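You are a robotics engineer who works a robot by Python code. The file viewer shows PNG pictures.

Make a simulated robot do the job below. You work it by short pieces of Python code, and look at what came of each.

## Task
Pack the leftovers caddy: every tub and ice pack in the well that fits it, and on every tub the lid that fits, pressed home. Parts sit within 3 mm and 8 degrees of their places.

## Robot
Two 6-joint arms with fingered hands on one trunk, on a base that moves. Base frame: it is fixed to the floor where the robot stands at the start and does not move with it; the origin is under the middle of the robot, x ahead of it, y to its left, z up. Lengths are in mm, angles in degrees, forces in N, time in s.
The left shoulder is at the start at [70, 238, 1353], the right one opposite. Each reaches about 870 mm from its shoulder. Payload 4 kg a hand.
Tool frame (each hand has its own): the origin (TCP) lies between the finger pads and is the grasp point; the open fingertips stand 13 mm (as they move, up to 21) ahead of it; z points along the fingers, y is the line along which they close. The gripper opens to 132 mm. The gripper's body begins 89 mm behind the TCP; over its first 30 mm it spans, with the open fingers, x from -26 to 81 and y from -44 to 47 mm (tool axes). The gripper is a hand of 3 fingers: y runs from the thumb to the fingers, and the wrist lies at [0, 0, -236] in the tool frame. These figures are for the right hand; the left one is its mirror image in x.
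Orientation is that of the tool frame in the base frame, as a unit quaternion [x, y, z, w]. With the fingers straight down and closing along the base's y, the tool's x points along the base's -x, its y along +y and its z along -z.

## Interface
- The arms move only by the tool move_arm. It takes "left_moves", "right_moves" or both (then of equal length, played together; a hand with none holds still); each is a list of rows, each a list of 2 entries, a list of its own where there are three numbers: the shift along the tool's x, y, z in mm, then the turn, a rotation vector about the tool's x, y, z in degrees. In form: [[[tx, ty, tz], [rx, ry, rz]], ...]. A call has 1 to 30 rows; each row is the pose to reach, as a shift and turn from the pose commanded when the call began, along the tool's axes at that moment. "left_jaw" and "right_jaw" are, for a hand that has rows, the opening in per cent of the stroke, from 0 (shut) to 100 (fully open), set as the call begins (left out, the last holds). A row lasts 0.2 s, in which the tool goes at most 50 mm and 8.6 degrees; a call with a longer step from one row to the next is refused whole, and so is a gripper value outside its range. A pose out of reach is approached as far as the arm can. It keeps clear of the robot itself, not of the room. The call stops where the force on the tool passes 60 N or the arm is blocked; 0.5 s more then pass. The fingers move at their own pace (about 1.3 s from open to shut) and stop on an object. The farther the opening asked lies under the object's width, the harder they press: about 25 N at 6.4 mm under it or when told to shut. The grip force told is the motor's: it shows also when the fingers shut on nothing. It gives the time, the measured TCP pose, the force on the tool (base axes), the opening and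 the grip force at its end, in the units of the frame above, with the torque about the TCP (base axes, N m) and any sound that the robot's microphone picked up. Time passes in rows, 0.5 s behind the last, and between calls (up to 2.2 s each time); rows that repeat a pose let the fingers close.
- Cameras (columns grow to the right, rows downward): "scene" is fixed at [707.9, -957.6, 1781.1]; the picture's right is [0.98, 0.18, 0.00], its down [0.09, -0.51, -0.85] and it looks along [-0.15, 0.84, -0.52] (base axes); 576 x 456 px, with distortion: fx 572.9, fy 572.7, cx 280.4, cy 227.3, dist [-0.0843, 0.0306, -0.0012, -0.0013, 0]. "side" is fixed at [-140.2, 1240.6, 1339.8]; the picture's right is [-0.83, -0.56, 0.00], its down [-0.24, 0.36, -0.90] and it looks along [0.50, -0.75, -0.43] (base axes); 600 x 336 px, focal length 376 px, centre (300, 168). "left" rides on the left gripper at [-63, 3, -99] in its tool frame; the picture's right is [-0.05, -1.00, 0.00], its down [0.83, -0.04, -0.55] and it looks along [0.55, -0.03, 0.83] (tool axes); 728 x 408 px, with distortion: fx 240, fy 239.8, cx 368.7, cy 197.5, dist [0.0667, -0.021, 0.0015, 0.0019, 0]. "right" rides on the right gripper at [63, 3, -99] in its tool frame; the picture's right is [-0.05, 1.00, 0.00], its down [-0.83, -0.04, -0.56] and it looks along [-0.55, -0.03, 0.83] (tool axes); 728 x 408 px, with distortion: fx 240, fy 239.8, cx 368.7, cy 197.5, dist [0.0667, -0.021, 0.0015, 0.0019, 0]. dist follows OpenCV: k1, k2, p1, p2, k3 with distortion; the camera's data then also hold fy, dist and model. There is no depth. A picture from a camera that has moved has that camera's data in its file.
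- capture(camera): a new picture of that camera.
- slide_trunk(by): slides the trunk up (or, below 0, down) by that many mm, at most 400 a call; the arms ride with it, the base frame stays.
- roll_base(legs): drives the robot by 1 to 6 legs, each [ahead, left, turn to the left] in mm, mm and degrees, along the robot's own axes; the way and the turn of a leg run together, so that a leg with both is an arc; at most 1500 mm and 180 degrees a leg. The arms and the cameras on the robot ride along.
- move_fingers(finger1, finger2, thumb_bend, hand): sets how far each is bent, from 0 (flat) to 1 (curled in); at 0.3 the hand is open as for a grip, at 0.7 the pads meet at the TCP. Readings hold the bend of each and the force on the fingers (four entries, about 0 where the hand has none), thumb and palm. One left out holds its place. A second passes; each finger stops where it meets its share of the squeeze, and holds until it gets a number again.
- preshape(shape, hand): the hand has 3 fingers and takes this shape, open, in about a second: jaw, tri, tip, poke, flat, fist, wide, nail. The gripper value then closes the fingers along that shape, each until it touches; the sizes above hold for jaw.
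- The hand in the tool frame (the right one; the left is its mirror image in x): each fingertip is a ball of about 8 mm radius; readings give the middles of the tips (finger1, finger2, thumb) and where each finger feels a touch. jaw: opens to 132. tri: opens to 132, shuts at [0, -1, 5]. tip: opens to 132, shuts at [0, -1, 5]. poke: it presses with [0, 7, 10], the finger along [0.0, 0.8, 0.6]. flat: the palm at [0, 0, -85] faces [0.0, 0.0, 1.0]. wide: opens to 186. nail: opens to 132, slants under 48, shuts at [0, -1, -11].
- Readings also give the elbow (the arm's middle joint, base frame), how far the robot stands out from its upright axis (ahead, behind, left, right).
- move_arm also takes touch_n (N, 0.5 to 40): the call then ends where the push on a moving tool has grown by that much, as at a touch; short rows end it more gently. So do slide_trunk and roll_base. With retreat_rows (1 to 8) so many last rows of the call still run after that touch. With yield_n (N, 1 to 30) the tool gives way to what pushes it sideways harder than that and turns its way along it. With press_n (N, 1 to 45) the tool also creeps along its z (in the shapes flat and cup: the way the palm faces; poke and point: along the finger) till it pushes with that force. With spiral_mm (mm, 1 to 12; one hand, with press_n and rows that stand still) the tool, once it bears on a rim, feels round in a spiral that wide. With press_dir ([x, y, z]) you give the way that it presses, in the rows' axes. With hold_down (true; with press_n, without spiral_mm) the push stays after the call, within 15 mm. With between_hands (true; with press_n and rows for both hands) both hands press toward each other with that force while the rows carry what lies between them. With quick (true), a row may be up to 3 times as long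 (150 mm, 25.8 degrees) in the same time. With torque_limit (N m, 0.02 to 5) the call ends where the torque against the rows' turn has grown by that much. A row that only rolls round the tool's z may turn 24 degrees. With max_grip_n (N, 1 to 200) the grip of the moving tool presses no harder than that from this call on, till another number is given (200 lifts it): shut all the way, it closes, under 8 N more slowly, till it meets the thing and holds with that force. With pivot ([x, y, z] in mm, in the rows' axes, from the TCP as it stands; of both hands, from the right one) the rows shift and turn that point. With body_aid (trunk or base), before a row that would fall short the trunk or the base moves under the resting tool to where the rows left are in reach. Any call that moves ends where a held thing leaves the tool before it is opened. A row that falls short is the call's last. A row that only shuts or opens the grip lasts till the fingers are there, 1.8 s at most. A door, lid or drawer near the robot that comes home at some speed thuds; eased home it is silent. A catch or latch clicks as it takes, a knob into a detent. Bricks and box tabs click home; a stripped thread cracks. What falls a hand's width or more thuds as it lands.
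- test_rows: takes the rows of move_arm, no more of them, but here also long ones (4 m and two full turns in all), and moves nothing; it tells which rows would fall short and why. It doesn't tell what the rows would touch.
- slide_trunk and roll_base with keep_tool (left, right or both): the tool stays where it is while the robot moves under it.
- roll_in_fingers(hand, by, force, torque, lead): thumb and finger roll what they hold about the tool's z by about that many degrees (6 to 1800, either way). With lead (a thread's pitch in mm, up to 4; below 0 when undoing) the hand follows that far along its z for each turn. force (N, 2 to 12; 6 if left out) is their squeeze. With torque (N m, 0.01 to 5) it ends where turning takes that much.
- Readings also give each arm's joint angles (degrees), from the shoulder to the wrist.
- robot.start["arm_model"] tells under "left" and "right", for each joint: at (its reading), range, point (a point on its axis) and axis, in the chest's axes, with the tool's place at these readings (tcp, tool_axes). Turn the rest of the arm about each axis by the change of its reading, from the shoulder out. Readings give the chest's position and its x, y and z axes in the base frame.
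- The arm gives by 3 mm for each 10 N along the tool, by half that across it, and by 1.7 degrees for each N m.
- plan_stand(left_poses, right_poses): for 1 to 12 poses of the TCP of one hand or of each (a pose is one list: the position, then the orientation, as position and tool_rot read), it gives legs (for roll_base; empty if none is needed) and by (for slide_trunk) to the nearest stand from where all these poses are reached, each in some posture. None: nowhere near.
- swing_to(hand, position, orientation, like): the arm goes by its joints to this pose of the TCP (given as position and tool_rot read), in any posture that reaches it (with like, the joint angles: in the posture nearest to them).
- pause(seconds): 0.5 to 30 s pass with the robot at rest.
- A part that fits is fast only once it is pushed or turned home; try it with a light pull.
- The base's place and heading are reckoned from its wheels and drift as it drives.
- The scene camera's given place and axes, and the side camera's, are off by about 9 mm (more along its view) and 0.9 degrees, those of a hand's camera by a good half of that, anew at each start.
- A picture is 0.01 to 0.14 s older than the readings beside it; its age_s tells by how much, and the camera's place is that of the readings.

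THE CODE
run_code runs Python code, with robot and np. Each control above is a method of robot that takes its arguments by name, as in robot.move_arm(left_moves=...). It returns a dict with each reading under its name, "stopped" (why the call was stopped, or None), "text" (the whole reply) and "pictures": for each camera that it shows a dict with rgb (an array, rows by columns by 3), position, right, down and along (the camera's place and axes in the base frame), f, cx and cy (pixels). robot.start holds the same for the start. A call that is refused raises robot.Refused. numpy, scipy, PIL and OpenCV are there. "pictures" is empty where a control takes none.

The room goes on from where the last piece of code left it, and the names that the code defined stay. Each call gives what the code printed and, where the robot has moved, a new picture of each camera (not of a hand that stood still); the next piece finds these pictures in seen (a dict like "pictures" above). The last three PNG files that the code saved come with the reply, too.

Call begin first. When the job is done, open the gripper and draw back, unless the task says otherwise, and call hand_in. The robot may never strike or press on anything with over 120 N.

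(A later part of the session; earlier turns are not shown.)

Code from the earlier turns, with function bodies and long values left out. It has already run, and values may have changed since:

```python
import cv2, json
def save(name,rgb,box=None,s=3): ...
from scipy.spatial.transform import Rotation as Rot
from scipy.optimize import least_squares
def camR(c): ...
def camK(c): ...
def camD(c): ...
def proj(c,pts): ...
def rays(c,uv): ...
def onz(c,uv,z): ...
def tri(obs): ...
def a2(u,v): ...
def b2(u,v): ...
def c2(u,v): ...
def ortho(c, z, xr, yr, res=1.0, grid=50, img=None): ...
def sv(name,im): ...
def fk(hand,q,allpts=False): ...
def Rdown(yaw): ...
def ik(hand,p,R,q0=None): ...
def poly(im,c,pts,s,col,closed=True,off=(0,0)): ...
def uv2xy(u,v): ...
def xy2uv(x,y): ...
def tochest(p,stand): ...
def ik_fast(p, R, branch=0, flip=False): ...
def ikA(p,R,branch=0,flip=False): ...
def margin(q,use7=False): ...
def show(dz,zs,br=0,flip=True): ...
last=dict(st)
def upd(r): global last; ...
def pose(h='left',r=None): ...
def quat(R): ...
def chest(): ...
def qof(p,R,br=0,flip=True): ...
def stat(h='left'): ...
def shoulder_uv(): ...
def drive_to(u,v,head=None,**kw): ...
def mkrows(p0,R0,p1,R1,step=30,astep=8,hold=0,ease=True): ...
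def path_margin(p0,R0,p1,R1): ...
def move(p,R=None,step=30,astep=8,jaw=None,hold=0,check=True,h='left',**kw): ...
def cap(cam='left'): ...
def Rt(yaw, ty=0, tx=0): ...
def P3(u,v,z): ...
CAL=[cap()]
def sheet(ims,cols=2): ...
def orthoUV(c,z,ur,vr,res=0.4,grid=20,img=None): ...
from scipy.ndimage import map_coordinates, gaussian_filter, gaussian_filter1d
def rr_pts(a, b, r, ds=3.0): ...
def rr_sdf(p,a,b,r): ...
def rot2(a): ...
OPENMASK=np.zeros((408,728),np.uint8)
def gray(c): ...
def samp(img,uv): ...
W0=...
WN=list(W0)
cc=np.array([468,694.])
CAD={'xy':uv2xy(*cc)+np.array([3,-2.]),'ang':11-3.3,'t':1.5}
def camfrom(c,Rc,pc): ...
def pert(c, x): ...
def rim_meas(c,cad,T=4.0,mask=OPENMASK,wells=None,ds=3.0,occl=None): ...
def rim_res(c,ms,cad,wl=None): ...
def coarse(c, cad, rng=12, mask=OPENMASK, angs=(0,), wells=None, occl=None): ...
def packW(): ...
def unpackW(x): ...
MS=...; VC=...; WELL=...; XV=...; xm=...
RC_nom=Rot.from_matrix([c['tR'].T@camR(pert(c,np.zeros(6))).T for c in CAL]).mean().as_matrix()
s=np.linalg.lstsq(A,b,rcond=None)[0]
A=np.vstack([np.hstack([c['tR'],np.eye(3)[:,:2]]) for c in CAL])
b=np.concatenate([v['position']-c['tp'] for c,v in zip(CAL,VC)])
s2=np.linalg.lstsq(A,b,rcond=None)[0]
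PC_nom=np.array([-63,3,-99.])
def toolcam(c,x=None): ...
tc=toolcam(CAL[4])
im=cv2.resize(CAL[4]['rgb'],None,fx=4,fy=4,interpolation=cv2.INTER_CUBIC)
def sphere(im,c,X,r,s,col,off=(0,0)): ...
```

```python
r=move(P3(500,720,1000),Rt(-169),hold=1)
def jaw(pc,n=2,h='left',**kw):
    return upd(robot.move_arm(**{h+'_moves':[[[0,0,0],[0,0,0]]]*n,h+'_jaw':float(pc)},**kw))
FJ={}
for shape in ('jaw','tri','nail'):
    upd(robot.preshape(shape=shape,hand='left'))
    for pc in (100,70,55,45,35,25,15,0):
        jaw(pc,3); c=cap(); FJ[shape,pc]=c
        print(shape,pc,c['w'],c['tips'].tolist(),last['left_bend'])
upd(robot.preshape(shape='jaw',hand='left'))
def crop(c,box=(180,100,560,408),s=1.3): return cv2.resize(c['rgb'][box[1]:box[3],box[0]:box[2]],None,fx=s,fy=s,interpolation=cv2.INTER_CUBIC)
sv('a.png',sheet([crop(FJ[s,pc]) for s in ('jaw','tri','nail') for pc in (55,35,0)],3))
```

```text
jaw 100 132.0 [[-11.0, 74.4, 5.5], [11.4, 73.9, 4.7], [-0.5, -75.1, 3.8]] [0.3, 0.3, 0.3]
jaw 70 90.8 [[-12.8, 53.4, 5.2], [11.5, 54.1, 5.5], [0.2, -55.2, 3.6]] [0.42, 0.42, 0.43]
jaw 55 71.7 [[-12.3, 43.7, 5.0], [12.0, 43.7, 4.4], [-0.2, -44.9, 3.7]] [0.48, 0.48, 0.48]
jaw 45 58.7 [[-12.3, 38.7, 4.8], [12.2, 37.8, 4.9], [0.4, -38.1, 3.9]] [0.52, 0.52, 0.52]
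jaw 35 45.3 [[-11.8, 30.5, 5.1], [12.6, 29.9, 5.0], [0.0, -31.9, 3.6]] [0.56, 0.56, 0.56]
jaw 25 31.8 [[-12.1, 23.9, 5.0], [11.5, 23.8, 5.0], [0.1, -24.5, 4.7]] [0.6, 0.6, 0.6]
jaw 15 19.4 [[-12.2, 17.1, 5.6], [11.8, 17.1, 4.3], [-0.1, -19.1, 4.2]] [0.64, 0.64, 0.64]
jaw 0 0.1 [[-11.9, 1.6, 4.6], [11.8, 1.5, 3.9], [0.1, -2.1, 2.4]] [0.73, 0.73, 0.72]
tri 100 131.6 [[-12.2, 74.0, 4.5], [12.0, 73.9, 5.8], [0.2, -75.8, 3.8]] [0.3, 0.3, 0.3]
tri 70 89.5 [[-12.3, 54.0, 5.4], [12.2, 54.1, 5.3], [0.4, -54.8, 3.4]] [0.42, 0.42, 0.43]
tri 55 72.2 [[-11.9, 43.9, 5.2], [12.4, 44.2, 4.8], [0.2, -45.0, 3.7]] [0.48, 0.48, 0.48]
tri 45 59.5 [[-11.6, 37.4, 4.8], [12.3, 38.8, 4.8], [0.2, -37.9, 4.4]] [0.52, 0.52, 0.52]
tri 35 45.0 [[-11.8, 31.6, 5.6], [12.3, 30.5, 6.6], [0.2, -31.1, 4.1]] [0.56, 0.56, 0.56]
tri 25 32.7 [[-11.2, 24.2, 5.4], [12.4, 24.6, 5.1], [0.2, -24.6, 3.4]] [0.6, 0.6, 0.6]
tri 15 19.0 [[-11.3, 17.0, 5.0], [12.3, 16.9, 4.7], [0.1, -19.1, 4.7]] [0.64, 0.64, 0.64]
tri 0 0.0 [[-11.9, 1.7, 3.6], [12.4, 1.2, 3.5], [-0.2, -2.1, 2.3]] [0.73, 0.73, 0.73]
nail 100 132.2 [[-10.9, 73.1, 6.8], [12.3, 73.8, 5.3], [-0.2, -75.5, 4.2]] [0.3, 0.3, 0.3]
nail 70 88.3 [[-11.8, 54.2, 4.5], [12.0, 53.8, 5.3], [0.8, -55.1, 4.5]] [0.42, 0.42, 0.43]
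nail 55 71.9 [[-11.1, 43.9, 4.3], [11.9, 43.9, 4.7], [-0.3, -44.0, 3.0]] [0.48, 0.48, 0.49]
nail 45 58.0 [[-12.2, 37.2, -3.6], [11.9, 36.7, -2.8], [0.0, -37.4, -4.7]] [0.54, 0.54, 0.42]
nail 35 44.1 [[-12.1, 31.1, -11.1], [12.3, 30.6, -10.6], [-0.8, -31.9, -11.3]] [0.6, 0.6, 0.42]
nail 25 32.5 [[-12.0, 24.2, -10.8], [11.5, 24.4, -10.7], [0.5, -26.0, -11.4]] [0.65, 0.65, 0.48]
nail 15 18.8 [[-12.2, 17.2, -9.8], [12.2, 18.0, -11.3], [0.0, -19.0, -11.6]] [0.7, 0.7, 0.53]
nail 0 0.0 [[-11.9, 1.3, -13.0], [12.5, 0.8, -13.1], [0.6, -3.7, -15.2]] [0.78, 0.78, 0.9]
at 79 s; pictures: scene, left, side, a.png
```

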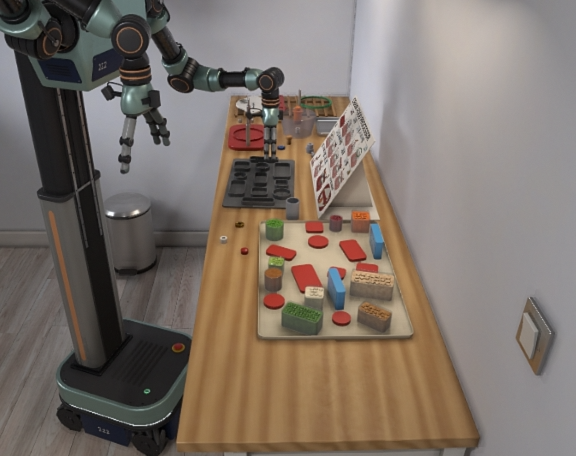

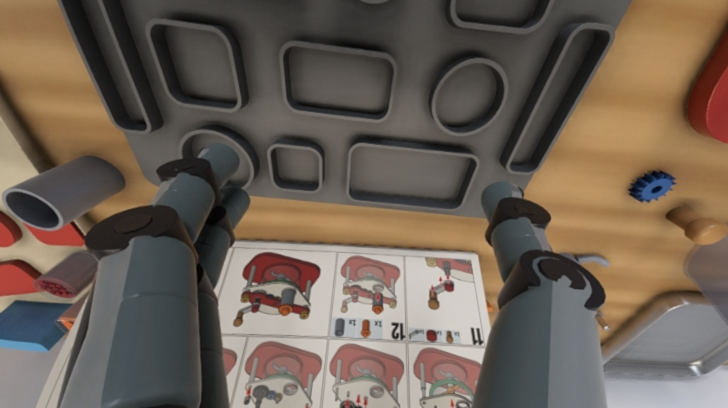

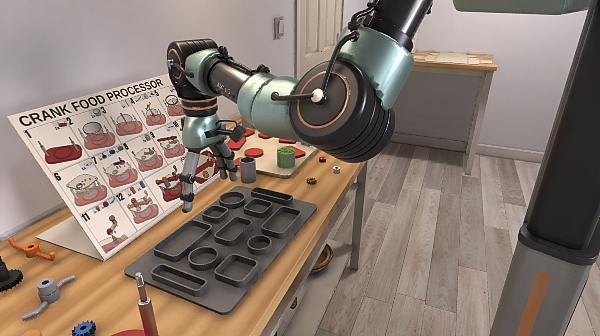

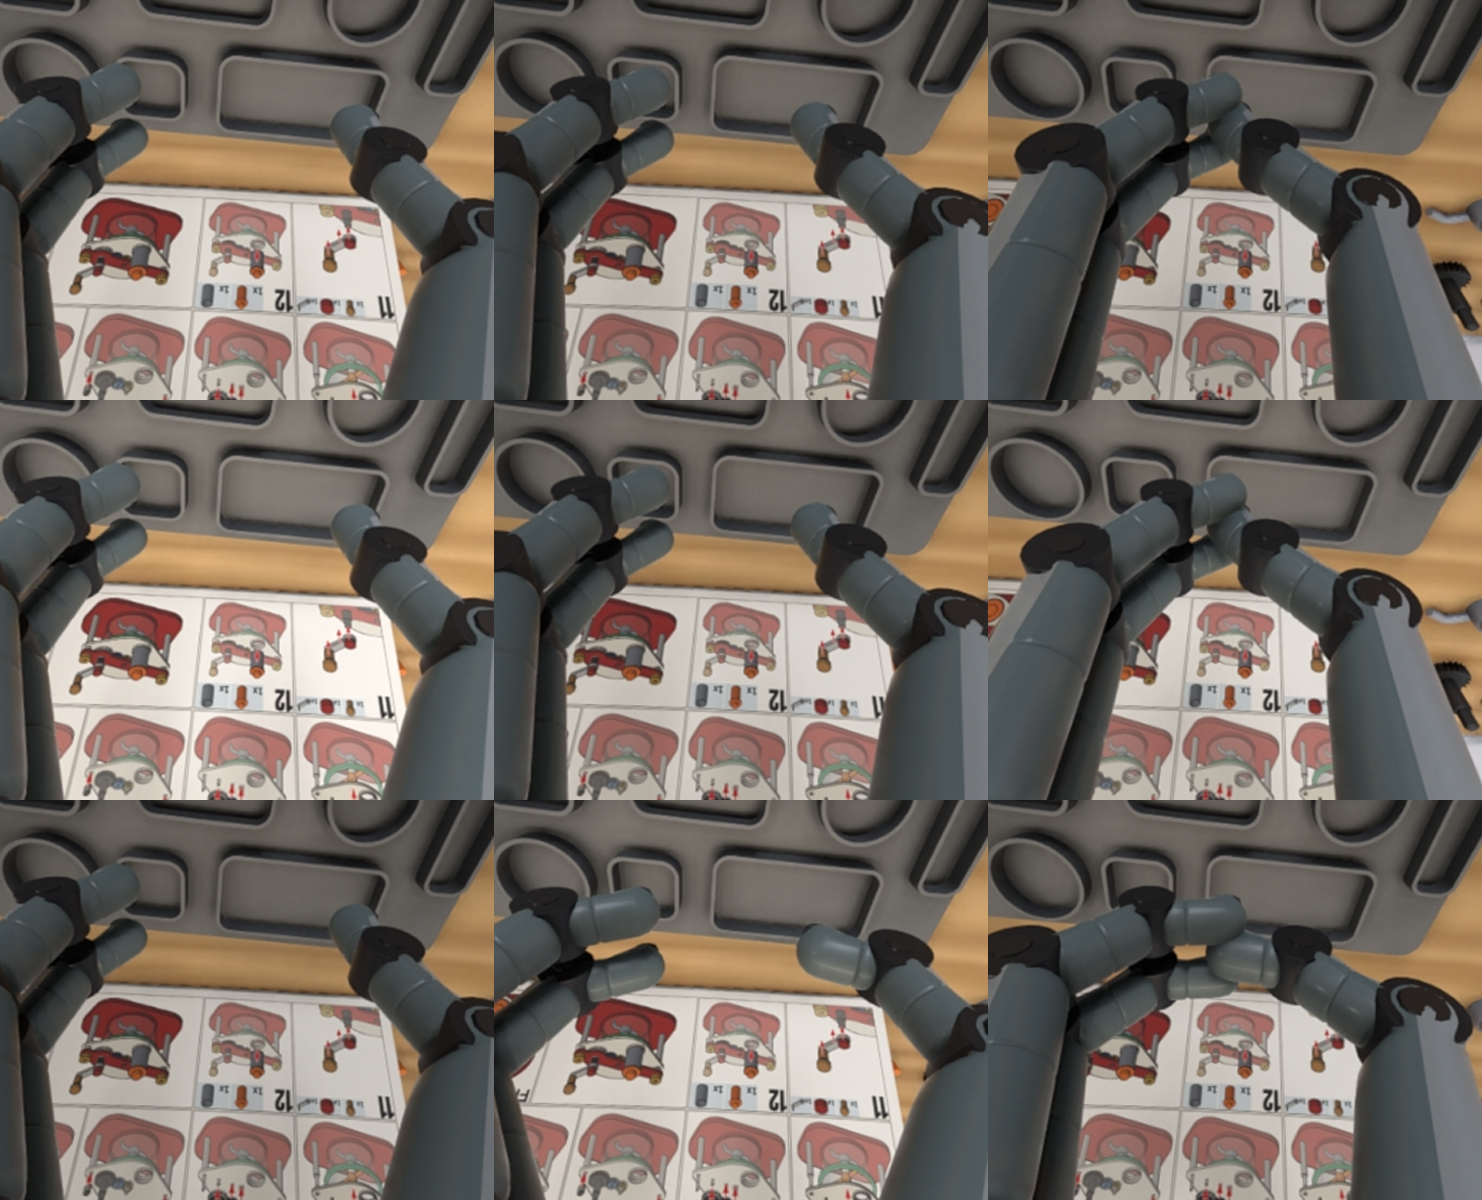

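```python
RC=Rot.from_matrix([c['tR'].T@camR(v).T for c,v in zip(CAL,VC)]).mean().as_matrix()
PC=s2[:3].copy()
def calcam(c): 
    d=pert(c,xm); d.pop('g',None); return d
def toolpose(v):
    R=camR(v).T@RC.T
    return v['position']-R@PC,R
def intool(c): return camfrom(c,RC.T,PC.copy())
def onplane(c,uv,axis,val):
    d=rays(c,uv); p=np.array(c['position']); t=(val-p[axis])/d[:,axis]; return p+d*t[:,None]
tc=intool(FJ['jaw',55])
print('DIP finger',onplane(tc,[(214.6,165.4)],0,-21),'thumb DIP',onplane(tc,[(484,209)],0,-10),'PIP',onplane(tc,[(557,265)],0,-11))
def cad2w(l,z,cad=None):
    cad=cad or CAD; return np.r_[rot2(cad['ang'])@np.array(l,float)+cad['xy'],z]
def relmove(dp,R1=None,v=None,**kw):
    # shift dp (base axes) from where the tool is now; R1 = wanted orientation, judged by camera v
    p0,R0=toolpose(v) if v is not None else pose()
    rows=mkrows(p0,R0,p0+np.array(dp,float),R0 if R1 is None else R1,kw.pop('step',30),kw.pop('astep',8),kw.pop('hold',0))
    j=kw.pop('jaw',None)
    if j is not None: kw['left_jaw']=float(j)
    return upd(robot.move_arm(left_moves=rows,**kw))
def goto(p,R,v=None,check=True,**kw):
    v=v or calcam(cap()); p0,R0=toolpose(v)
    if check:
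        mg,q=path_margin(p0,R0,p,R)
        if mg<-1: raise Exception('margin %s q %s'%(mg,q))
    return relmove(np.array(p)-p0,R,v,**kw)
tgt=cad2w(WELL['rectL']['c'],930); Rg=Rdown(CAD['ang']-90)
move(tgt+[0,0,30],Rg,jaw=41/1.32); goto(tgt,Rg,hold=2)
v=calcam(cap()); print(toolpose(v)[0]-tgt,last['left_grip_width'])
r=relmove([0,0,-28],step=1.5,touch_n=2.5); print(r['text'])
c=cap(); v=calcam(c); print(toolpose(v)[0],c['tp'])
```

```text
DIP finger [[-21.    52.15 -15.54]] thumb DIP [[-10.   -47.2  -17.35]] PIP [[-11.   -56.72 -44.27]]
[-0.33 -2.1  -2.58] 41.4
STOPPED: stopped in row 14 (left hand): the force on the tool changed by as much as was asked; the commanded pose now lies on the row's line, as far along as the tool got
time_s: 86.5
left_position: [388.7, 848.4, 914.2]
left_tool_rot: [0.656, 0.755, 0.002, 0.0]
left_wrist_force: [-0.5, -0.5, 0.8]
left_ft_torque: [0.0, 0.0, -0.01]
left_grip_width: 40.2
left_finger_force: 0.0
left_shape: jaw
left_bend: [0.58, 0.58, 0.57]
left_finger forces: [0.6, 0.8, 0.0, 0.0, 0.1, 0.1]
left_fingertips: [[-12.7, 28.6, 5.3], [12.4, 28.2, 5.2], [0.1, -30.5, 3.4]]
left_touch: [[-16.2, 29.1, 12.3], [6.5, 28.8, 13.6], -]
left_joint angles: [6.6, 29.2, 0.0, 75.6, 29.0, -83.7, 9.9]
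left_elbow: [73.0, 843.4, 1209.6]
right_position: [232.9, 53.7, 1294.4]
right_tool_rot: [0.077, 0.997, 0.0, -0.001]
right_wrist_force: [-0.8, 0.2, -0.3]
right_ft_torque: [0.02, 0.0, -0.03]
right_grip_width: 132.0
right_finger_force: 0.1
right_shape: jaw
right_bend: [0.3, 0.3, 0.3]
right_finger forces: [0.0, 0.0, 0.0, 0.1, 0.1, 0.1]
right_fingertips: [[11.5, 73.7, 5.0], [-11.7, 74.1, 5.0], [-0.1, -74.5, 4.0]]
right_joint angles: [-15.1, 137.0, 0.0, 121.4, -54.6, 53.8, 116.1]
right_elbow: [-30.5, -2.9, 1705.2]
left joints allow a turn about the tool's z of: [180.0, -160.0]
trunk travel left (down, up): [-932.0, 8.0]
robot x, y, heading: [-118.1, 473.3, -8.7]
stands out: [508.0, 259.0, 488.0, 534.0]
chest position: [-114.7, 473.0, 1484.7]
chest axes: [[0.9881, -0.1538, -0.0018], [0.1538, 0.9881, 0.0002], [0.0017, -0.0004, 1.0]]
stopped in row 14 (left hand): the force on the tool changed by as much as was asked; the commanded pose now lies on the row's line, as far along as the tool got
[387.6  847.48 915.41] [388.7 848.4 914.2]
at 86 s; pictures: scene, left, side
```

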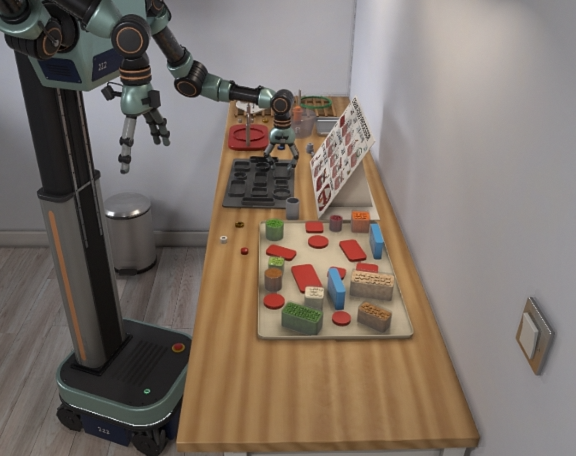

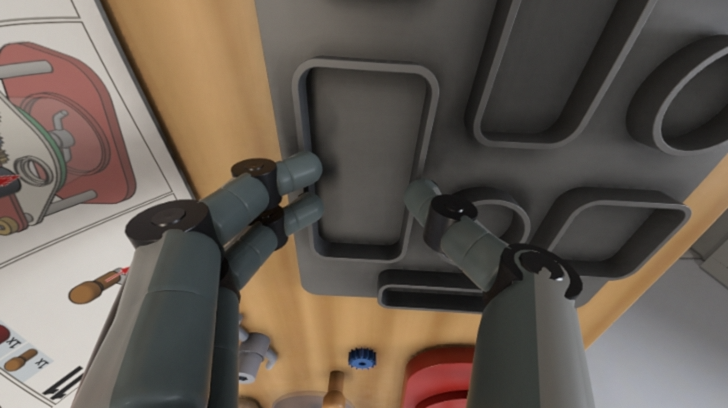

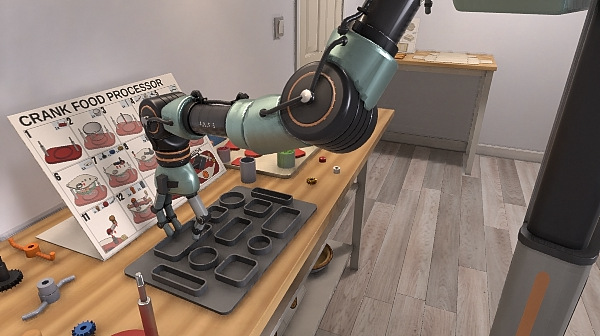

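```python
cT=c
relmove([0,0,25],step=10)
tc=intool(cT)
print(onplane(tc,[(253,166)],0,-21),onplane(tc,[(157,218)],0,-22),onplane(tc,[(452,205)],0,-10),onplane(tc,[(540,262)],0,-11))
print(onplane(tc,[(165,167)],0,-21),onplane(tc,[(118,226)],0,-22),onplane(tc,[(540,212)],0,-10),onplane(tc,[(560,270)],0,-11))
def finger_balls(tips):
    B=[]
    for i,tp in enumerate(tips):
        y=abs(tp[1]); sg=np.sign(tp[1]) if abs(tp[1])>3 else (1 if i<2 else -1); x=(-12,12,0)[i]
        if i<2: ch=[(y,5,8.5),(np.interp(y,[28,44,74],[37,52,73]),-16,11.5),(np.interp(y,[28,44,74],[52,62,69]),-42,13.5),(35,-95,14)]
        else: ch=[(y,4,9.5),(np.interp(y,[30,45,75],[33,47,70]),-17.5,12),(np.interp(y,[30,45,75],[49,57,64]),-44,14.5),(35,-95,15)]
        ch=np.array(ch)
        for a,b in zip(ch[:-1],ch[1:]):
            for t in np.linspace(0,1,7):
                e=a+(b-a)*t; B.append((x,sg*e[0],e[1],e[2]))
    return np.array(B)
def fmask(c,grow=2.5):
    tc=intool(c); M=np.zeros((408,728),np.uint8)
    for x,y,z,r in finger_balls(c['tips']):
        X=np.array([x,y,z]); r=r+grow
        d=X-tc['position']; D=np.linalg.norm(d); d=d/D; e1=np.cross(d,[0.3,0.1,1]);e1/=np.linalg.norm(e1);e2=np.cross(d,e1)
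        a=np.linspace(0,2*np.pi,20); pts=X-d*r*r/D+r*np.sqrt(1-(r/D)**2)*(np.outer(np.cos(a),e1)+np.outer(np.sin(a),e2))
        q=(pts-tc['position'])@camR(tc).T
        if (q[:,2]<5).any() or ((q[:,0]**2+q[:,1]**2)>4*q[:,2]**2).any(): continue
        cv2.fillPoly(M,[np.round(proj(tc,pts)).astype(np.int32)],255)
    return M
def fit_caddy(v,cad,mask,rng=0,occl=None,verbose=True,wells=None):
    # returns the caddy's pose in the reported frame and the camera refined in height and tilt
    cad=dict(cad,dz=0)
    if rng:
        b=coarse(v,cad,rng,mask,angs=(-1.5,0,1.5),occl=occl,wells=wells); cad['xy']=cad['xy']+np.array(b[1:3]); cad['ang']+=b[3]
    def mk(x):
        Rc=camR(v)@Rot.from_rotvec(np.radians([x[4],x[5],0])).as_matrix().T
        return camfrom(v,Rc,v['position']+[0,0,x[3]]),dict(cad,xy=cad['xy']+x[:2],ang=cad['ang']+x[2])
    x=np.zeros(6)
    for T in (3.5,2,1.5):
        vv,cd=mk(x); ms=rim_meas(vv,cd,T,mask,occl=occl,wells=wells)
        r=least_squares(lambda x:np.r_[rim_res(mk(x)[0],ms,mk(x)[1])*0.5,x[:3]/30,x[3]/1.0,x[4:]/0.1],x,loss='soft_l1',f_scale=.3)
        x=r.x
    vv,cd=mk(x)
    if verbose: print('caddy',cd['xy'],round(cd['ang'],2),'dz,tilt',x[3:],'n',len(ms[0]),'med px',round(2*np.median(np.abs(r.fun)),2))
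    return cd,vv
def draw_caddy(v,cad,s=2,im=None,col=(255,255,0)):
    im=cv2.resize(v['rgb'],None,fx=s,fy=s,interpolation=cv2.INTER_CUBIC) if im is None else im
    for k,w in WELL.items():
        p,n=rr_pts(w['a'],w['b'],w['r'],3); X=np.c_[(p+w['c'])@rot2(cad['ang']).T+cad['xy'],np.full(len(p),w['z'])]
        q=(X-v['position'])@camR(v).T
        if (q[:,2]>10).all() and ((q[:,0]**2+q[:,1]**2)<4*q[:,2]**2).all(): poly(im,v,X,s,col)
    return im
M=fmask(cT); cd,vv=fit_caddy(calcam(cT),CAD,M); print(toolpose(vv)[0])
im=draw_caddy(vv,cd); M2=cv2.resize(M,None,fx=2,fy=2); im[(cv2.Canny(M2,50,100)>0)]=(255,0,0); sv('a.png',im)
for k in [('jaw',100),('jaw',55),('jaw',25)]: fit_caddy(calcam(FJ[k]),CAD,fmask(FJ[k]))
```

```text
[[-21.    39.61 -14.19]] [[-22.    49.24 -45.97]] [[-10.   -35.46 -15.9 ]] [[-11.   -52.43 -43.57]]
[[-21.    66.34 -18.83]] [[-22.    55.33 -49.36]] [[-10.   -68.21 -17.14]] [[-11.   -56.4  -46.04]]
caddy [328.8  769.33] 8.37 dz,tilt [ 0.75  0.   -0.03] n 389 med px 0.13
[387.65 847.48 916.16]
caddy [331.09 767.77] 8.22 dz,tilt [0.82 0.05 0.01] n 966 med px 0.09
caddy [331.09 767.76] 8.22 dz,tilt [0.82 0.04 0.01] n 866 med px 0.09
caddy [331.1  767.76] 8.23 dz,tilt [0.82 0.04 0.01] n 810 med px 0.09
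at 88 s; pictures: scene, left, side, a.png
```

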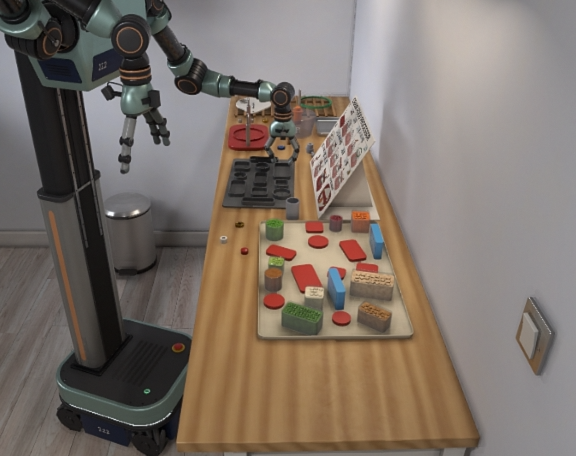

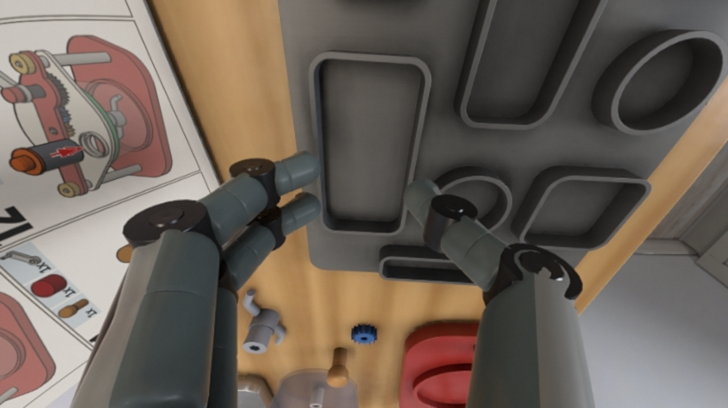

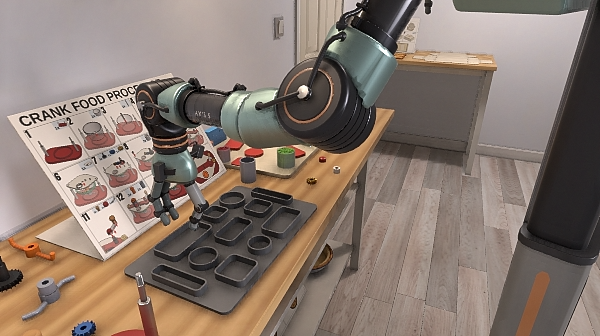

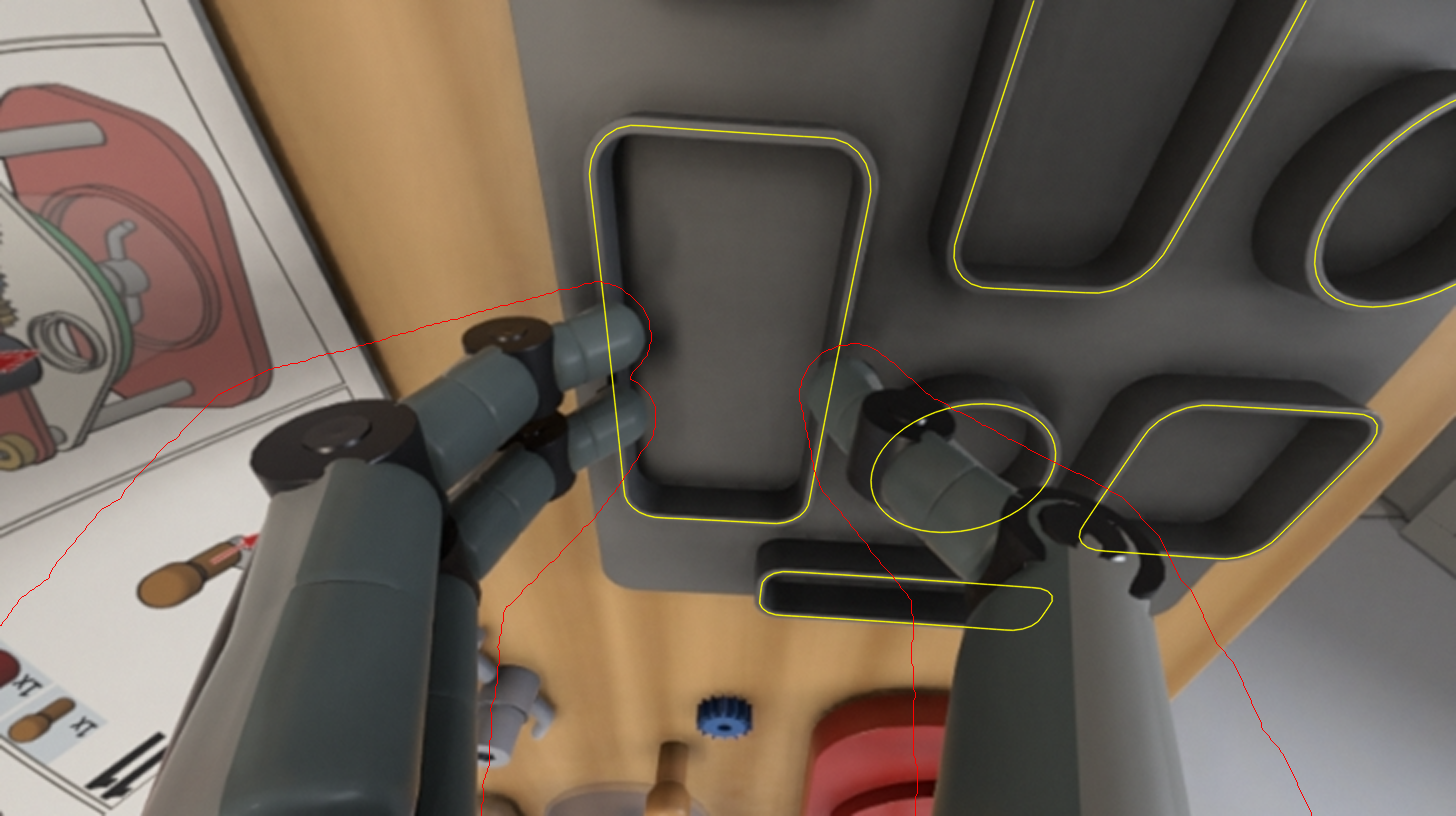

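```python
PC[2]-=1.2
move(P3(540,720,1030),Rt(-79),jaw=100)
r=drive_to(185,170); stat(); print(shoulder_uv())
TV=[cap()]
views=[((600,330,1030),-79,0),((600,200,1030),-79,0),((600,50,1030),-79,0),((600,60,1030),-130,0),((600,60,1030),-169,0),((600,200,1030),-169,0),((580,340,1030),-169,0),((660,320,1040),-200,0),((670,170,1040),-169,0),((670,50,1040),-169,0)]
for (u,v,z),yaw,ty in views:
    q=qof(P3(u,v,z),Rt(yaw,ty)); print((u,v,z),yaw,ty,q,round(margin(q,True),1))
```

```text
left p [ 553.5  315.3 1026.4] yaw -78.4 tilt [-0.13 -0.34] F [-0.3, 0.1, -0.1] w 131.3 gf 0.0 q [7.9, 32.7, 0.0, 95.0, 33.4, -102.1, 22.7] base [46.1, -27.1, -8.0] chestz 1485.5
[181.1  166.81]
(600, 330, 1030) -79 0 [ -1.76  54.47   0.    88.67  54.41 -87.4   18.2 ] 27.6
(600, 200, 1030) -79 0 [   8.01   32.02    0.     95.91   32.5  -102.94   22.47] 12.1
(600, 50, 1030) -79 0 [  17.23    4.58    0.     92.35    4.54 -109.5    19.44] 5.5
(600, 60, 1030) -130 0 [  16.66    6.26    0.     92.98    6.26 -109.56  -31.41] 5.4
(600, 60, 1030) -169 0 [  16.66    6.26    0.     92.98    6.26 -109.56  -70.41] 5.4
(600, 200, 1030) -169 0 [   8.01   32.02    0.     95.91   32.5  -102.94  -67.53] 12.1
(580, 340, 1030) -169 0 [ -9.06  60.56   0.    92.33  60.15 -82.03 -68.66] 26.4
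(660, 320, 1040) -200 0 [  15.68   44.38    0.     74.99   42.43  -94.67 -112.2 ] 20.3
(670, 170, 1040) -169 0 [  23.75   23.54    0.     79.23   22.02 -103.75  -75.15] 11.3
(670, 50, 1040) -169 0 [  29.83    6.67    0.     75.04    5.89 -104.89  -72.53] 10.1
at 92 s; pictures: scene, right, left, side
```

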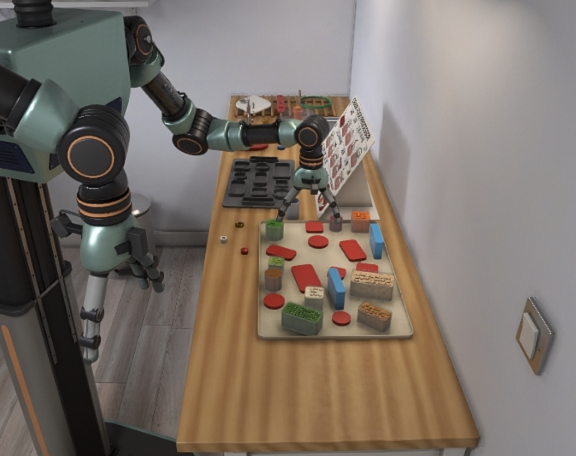

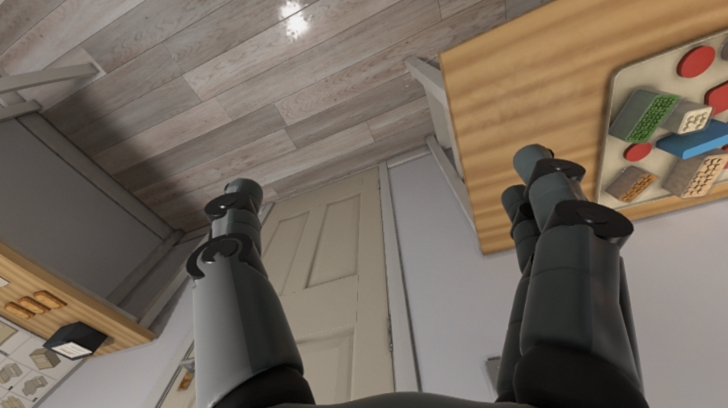

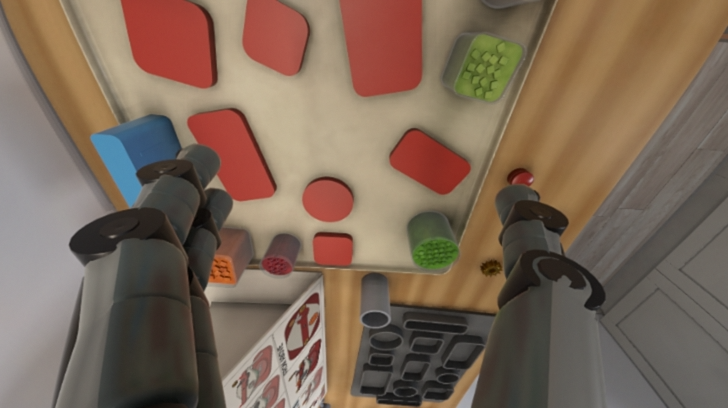

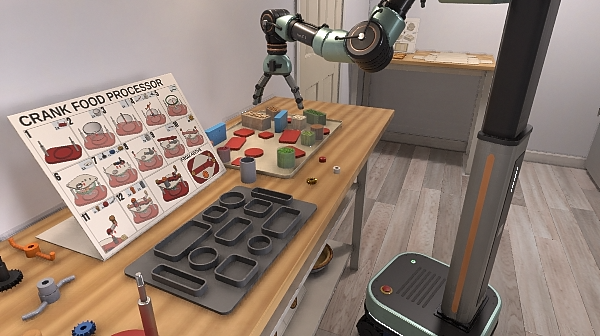

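```python
views+= [((660,90,1040),-79,0),((660,90,1040),-20,0),((660,230,1040),11,0),((620,300,1030),11,0)]
for (u,v,z),yaw,ty in views:
    r=move(P3(u,v,z),Rt(yaw,ty),step=30,astep=8,hold=2)
    if r['stopped']: break
    TV.append(cap())
sv('a.png',sheet([c['rgb'] for c in TV[1:7]])); sv('b.png',sheet([c['rgb'] for c in TV[7:]]))
```

```text
at 121 s; pictures: scene, left, side, a.png, b.png
```

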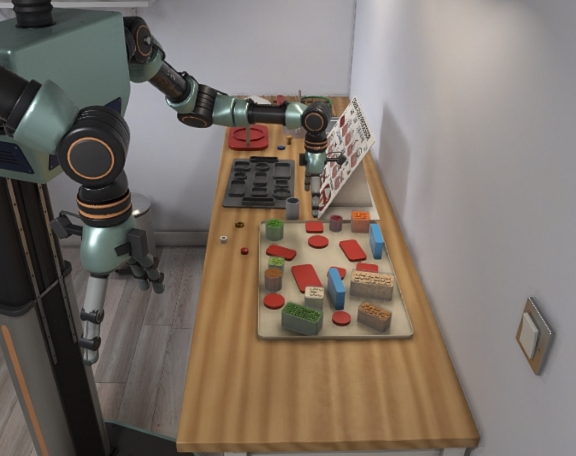

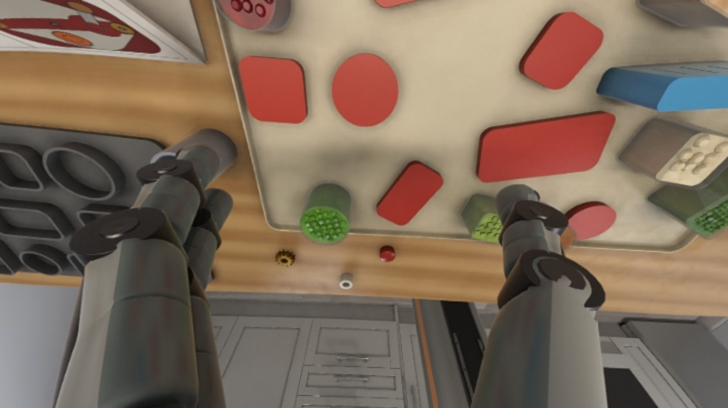

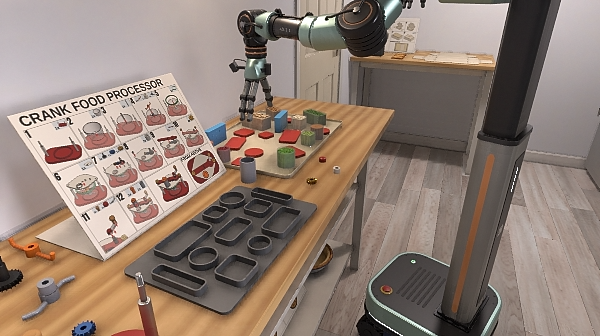

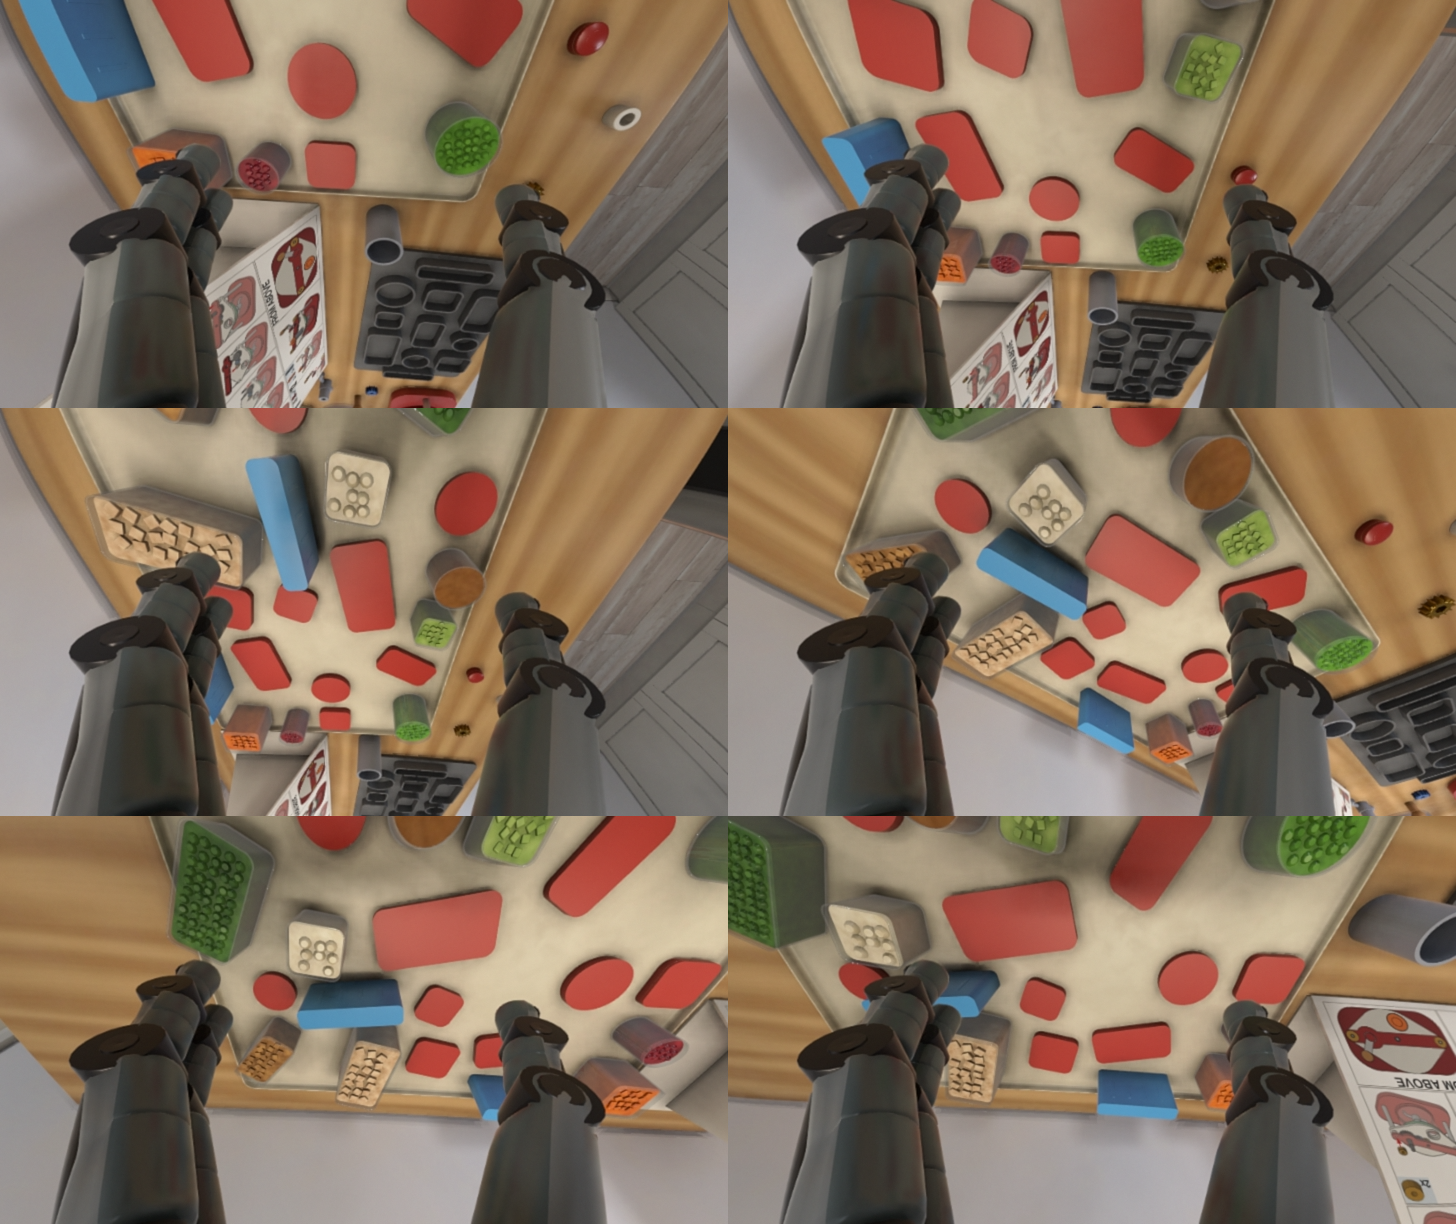

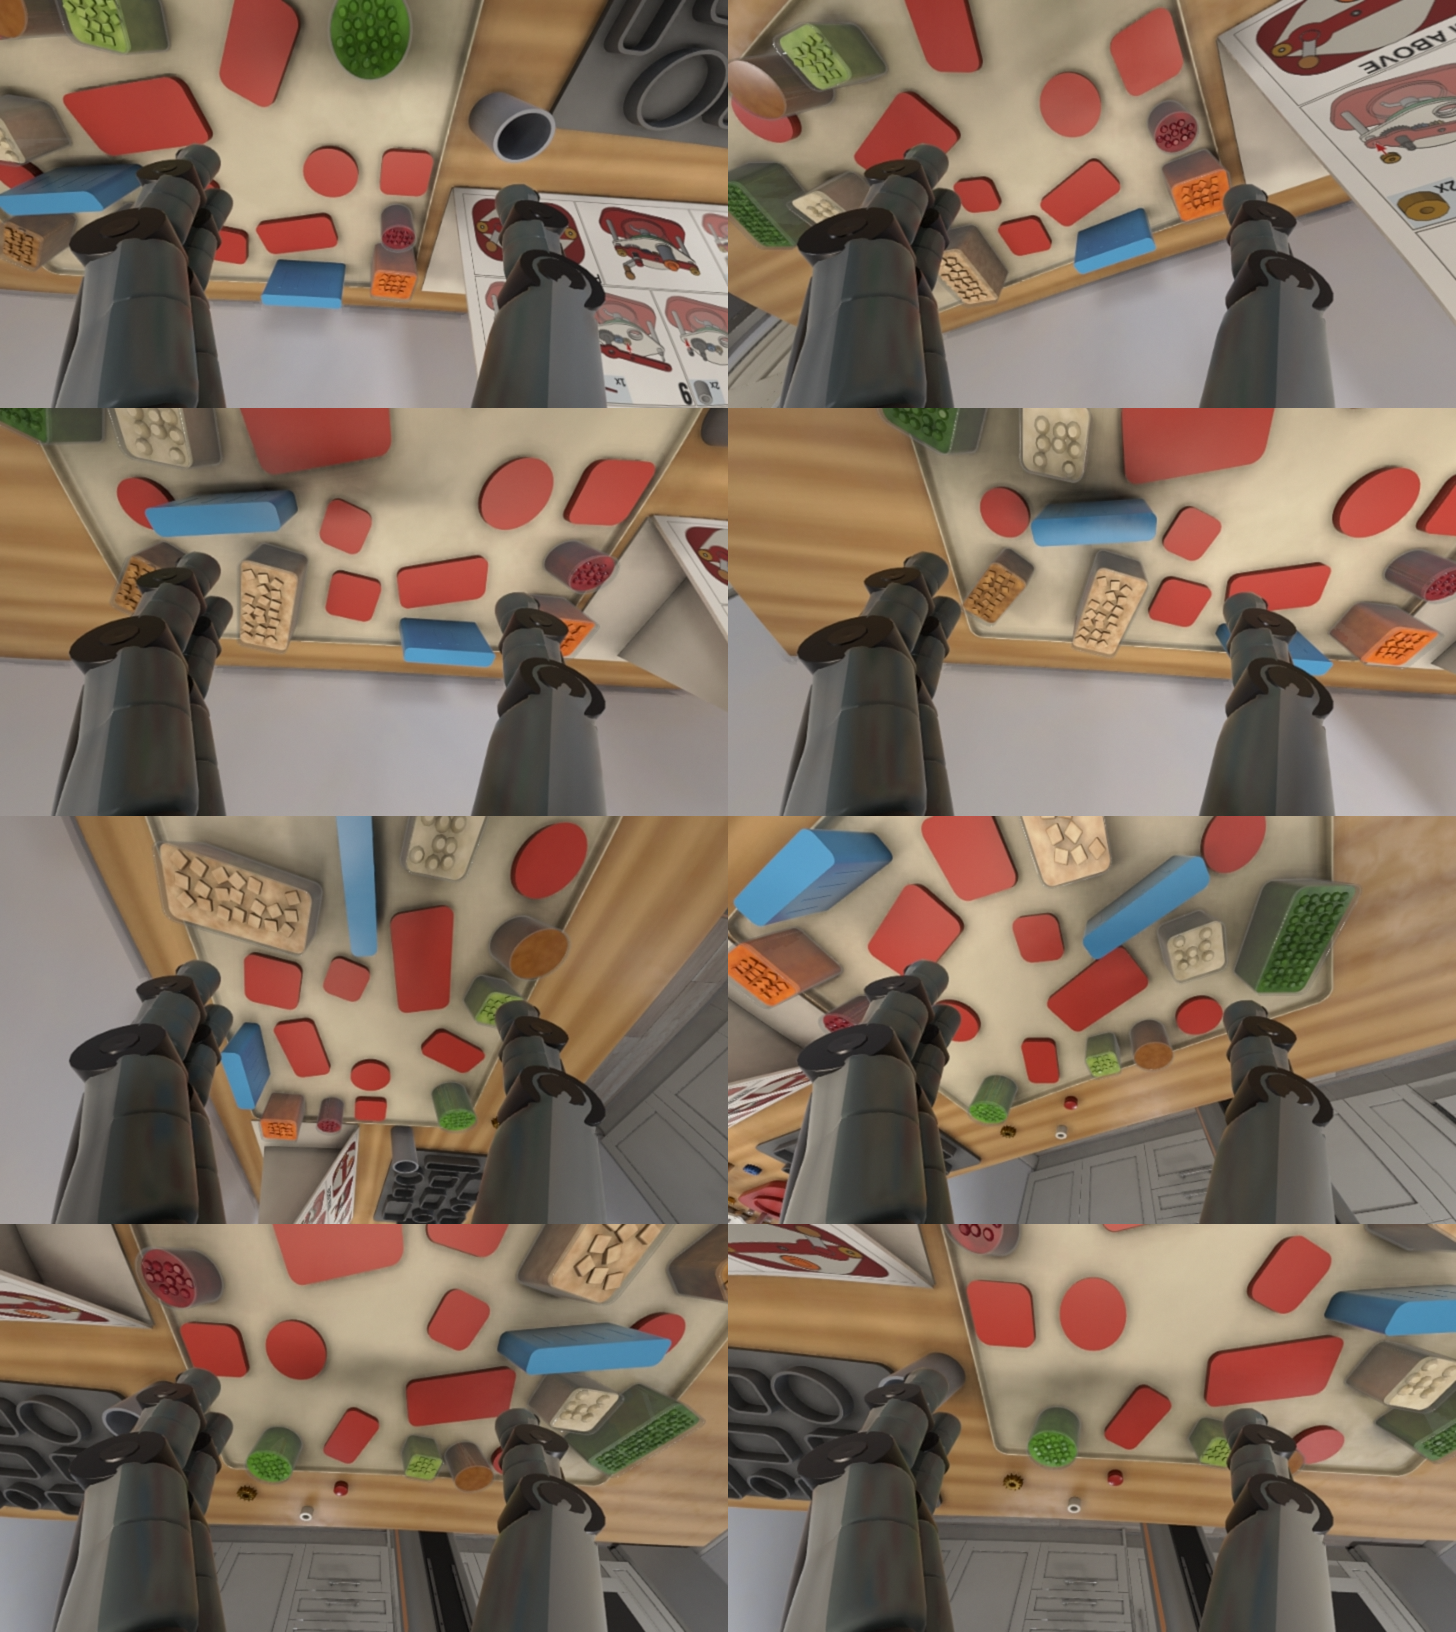

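```python
TVC=[calcam(c) for c in TV]
def mosaic(vs,cs,z,ur,vr,res):
    ims=[];ms=[]
    for v,c in zip(vs,cs):
        M=255-fmask(c,0); M[:2]=0;M[-2:]=0;M[:,:2]=0;M[:,-2:]=0
        im=orthoUV(v,z,ur,vr,res,0).astype(np.float32); mk=orthoUV(v,z,ur,vr,res,0,img=M)>250
        im[~mk]=np.nan; ims.append(im)
    import warnings
    with warnings.catch_warnings():
        warnings.simplefilter('ignore'); o=np.nan_to_num(np.nanmedian(np.array(ims),0)).astype(np.uint8)
    o=np.ascontiguousarray(o); grid=50
    for x in np.arange(np.ceil(ur[0]/grid)*grid,ur[1],grid):
        r=int(round((ur[1]-x)/res)); cv2.putText(o,str(int(x)),(2,r+4),0,0.4,(255,255,0),1)
        for y in np.arange(np.ceil(vr[0]/grid)*grid,vr[1],grid):
            cv2.drawMarker(o,(int(round((vr[1]-y)/res)),r),(0,0,255),cv2.MARKER_CROSS,7,1)
    for y in np.arange(np.ceil(vr[0]/grid)*grid,vr[1],grid): cv2.putText(o,str(int(y)),(int(round((vr[1]-y)/res))-12,12),0,0.4,(255,255,0),1)
    return o
sv('a.png',mosaic(TVC,TV,893,(440,860),(-110,470),0.5))
sv('b.png',mosaic(TVC,TV,932,(440,860),(-110,470),0.5))
sv('c.png',cv2.resize(TV[3]['rgb'][:260,70:520],None,fx=3,fy=3,interpolation=cv2.INTER_CUBIC))
```

```text
at 121 s; pictures: a.png, b.png, c.png
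```

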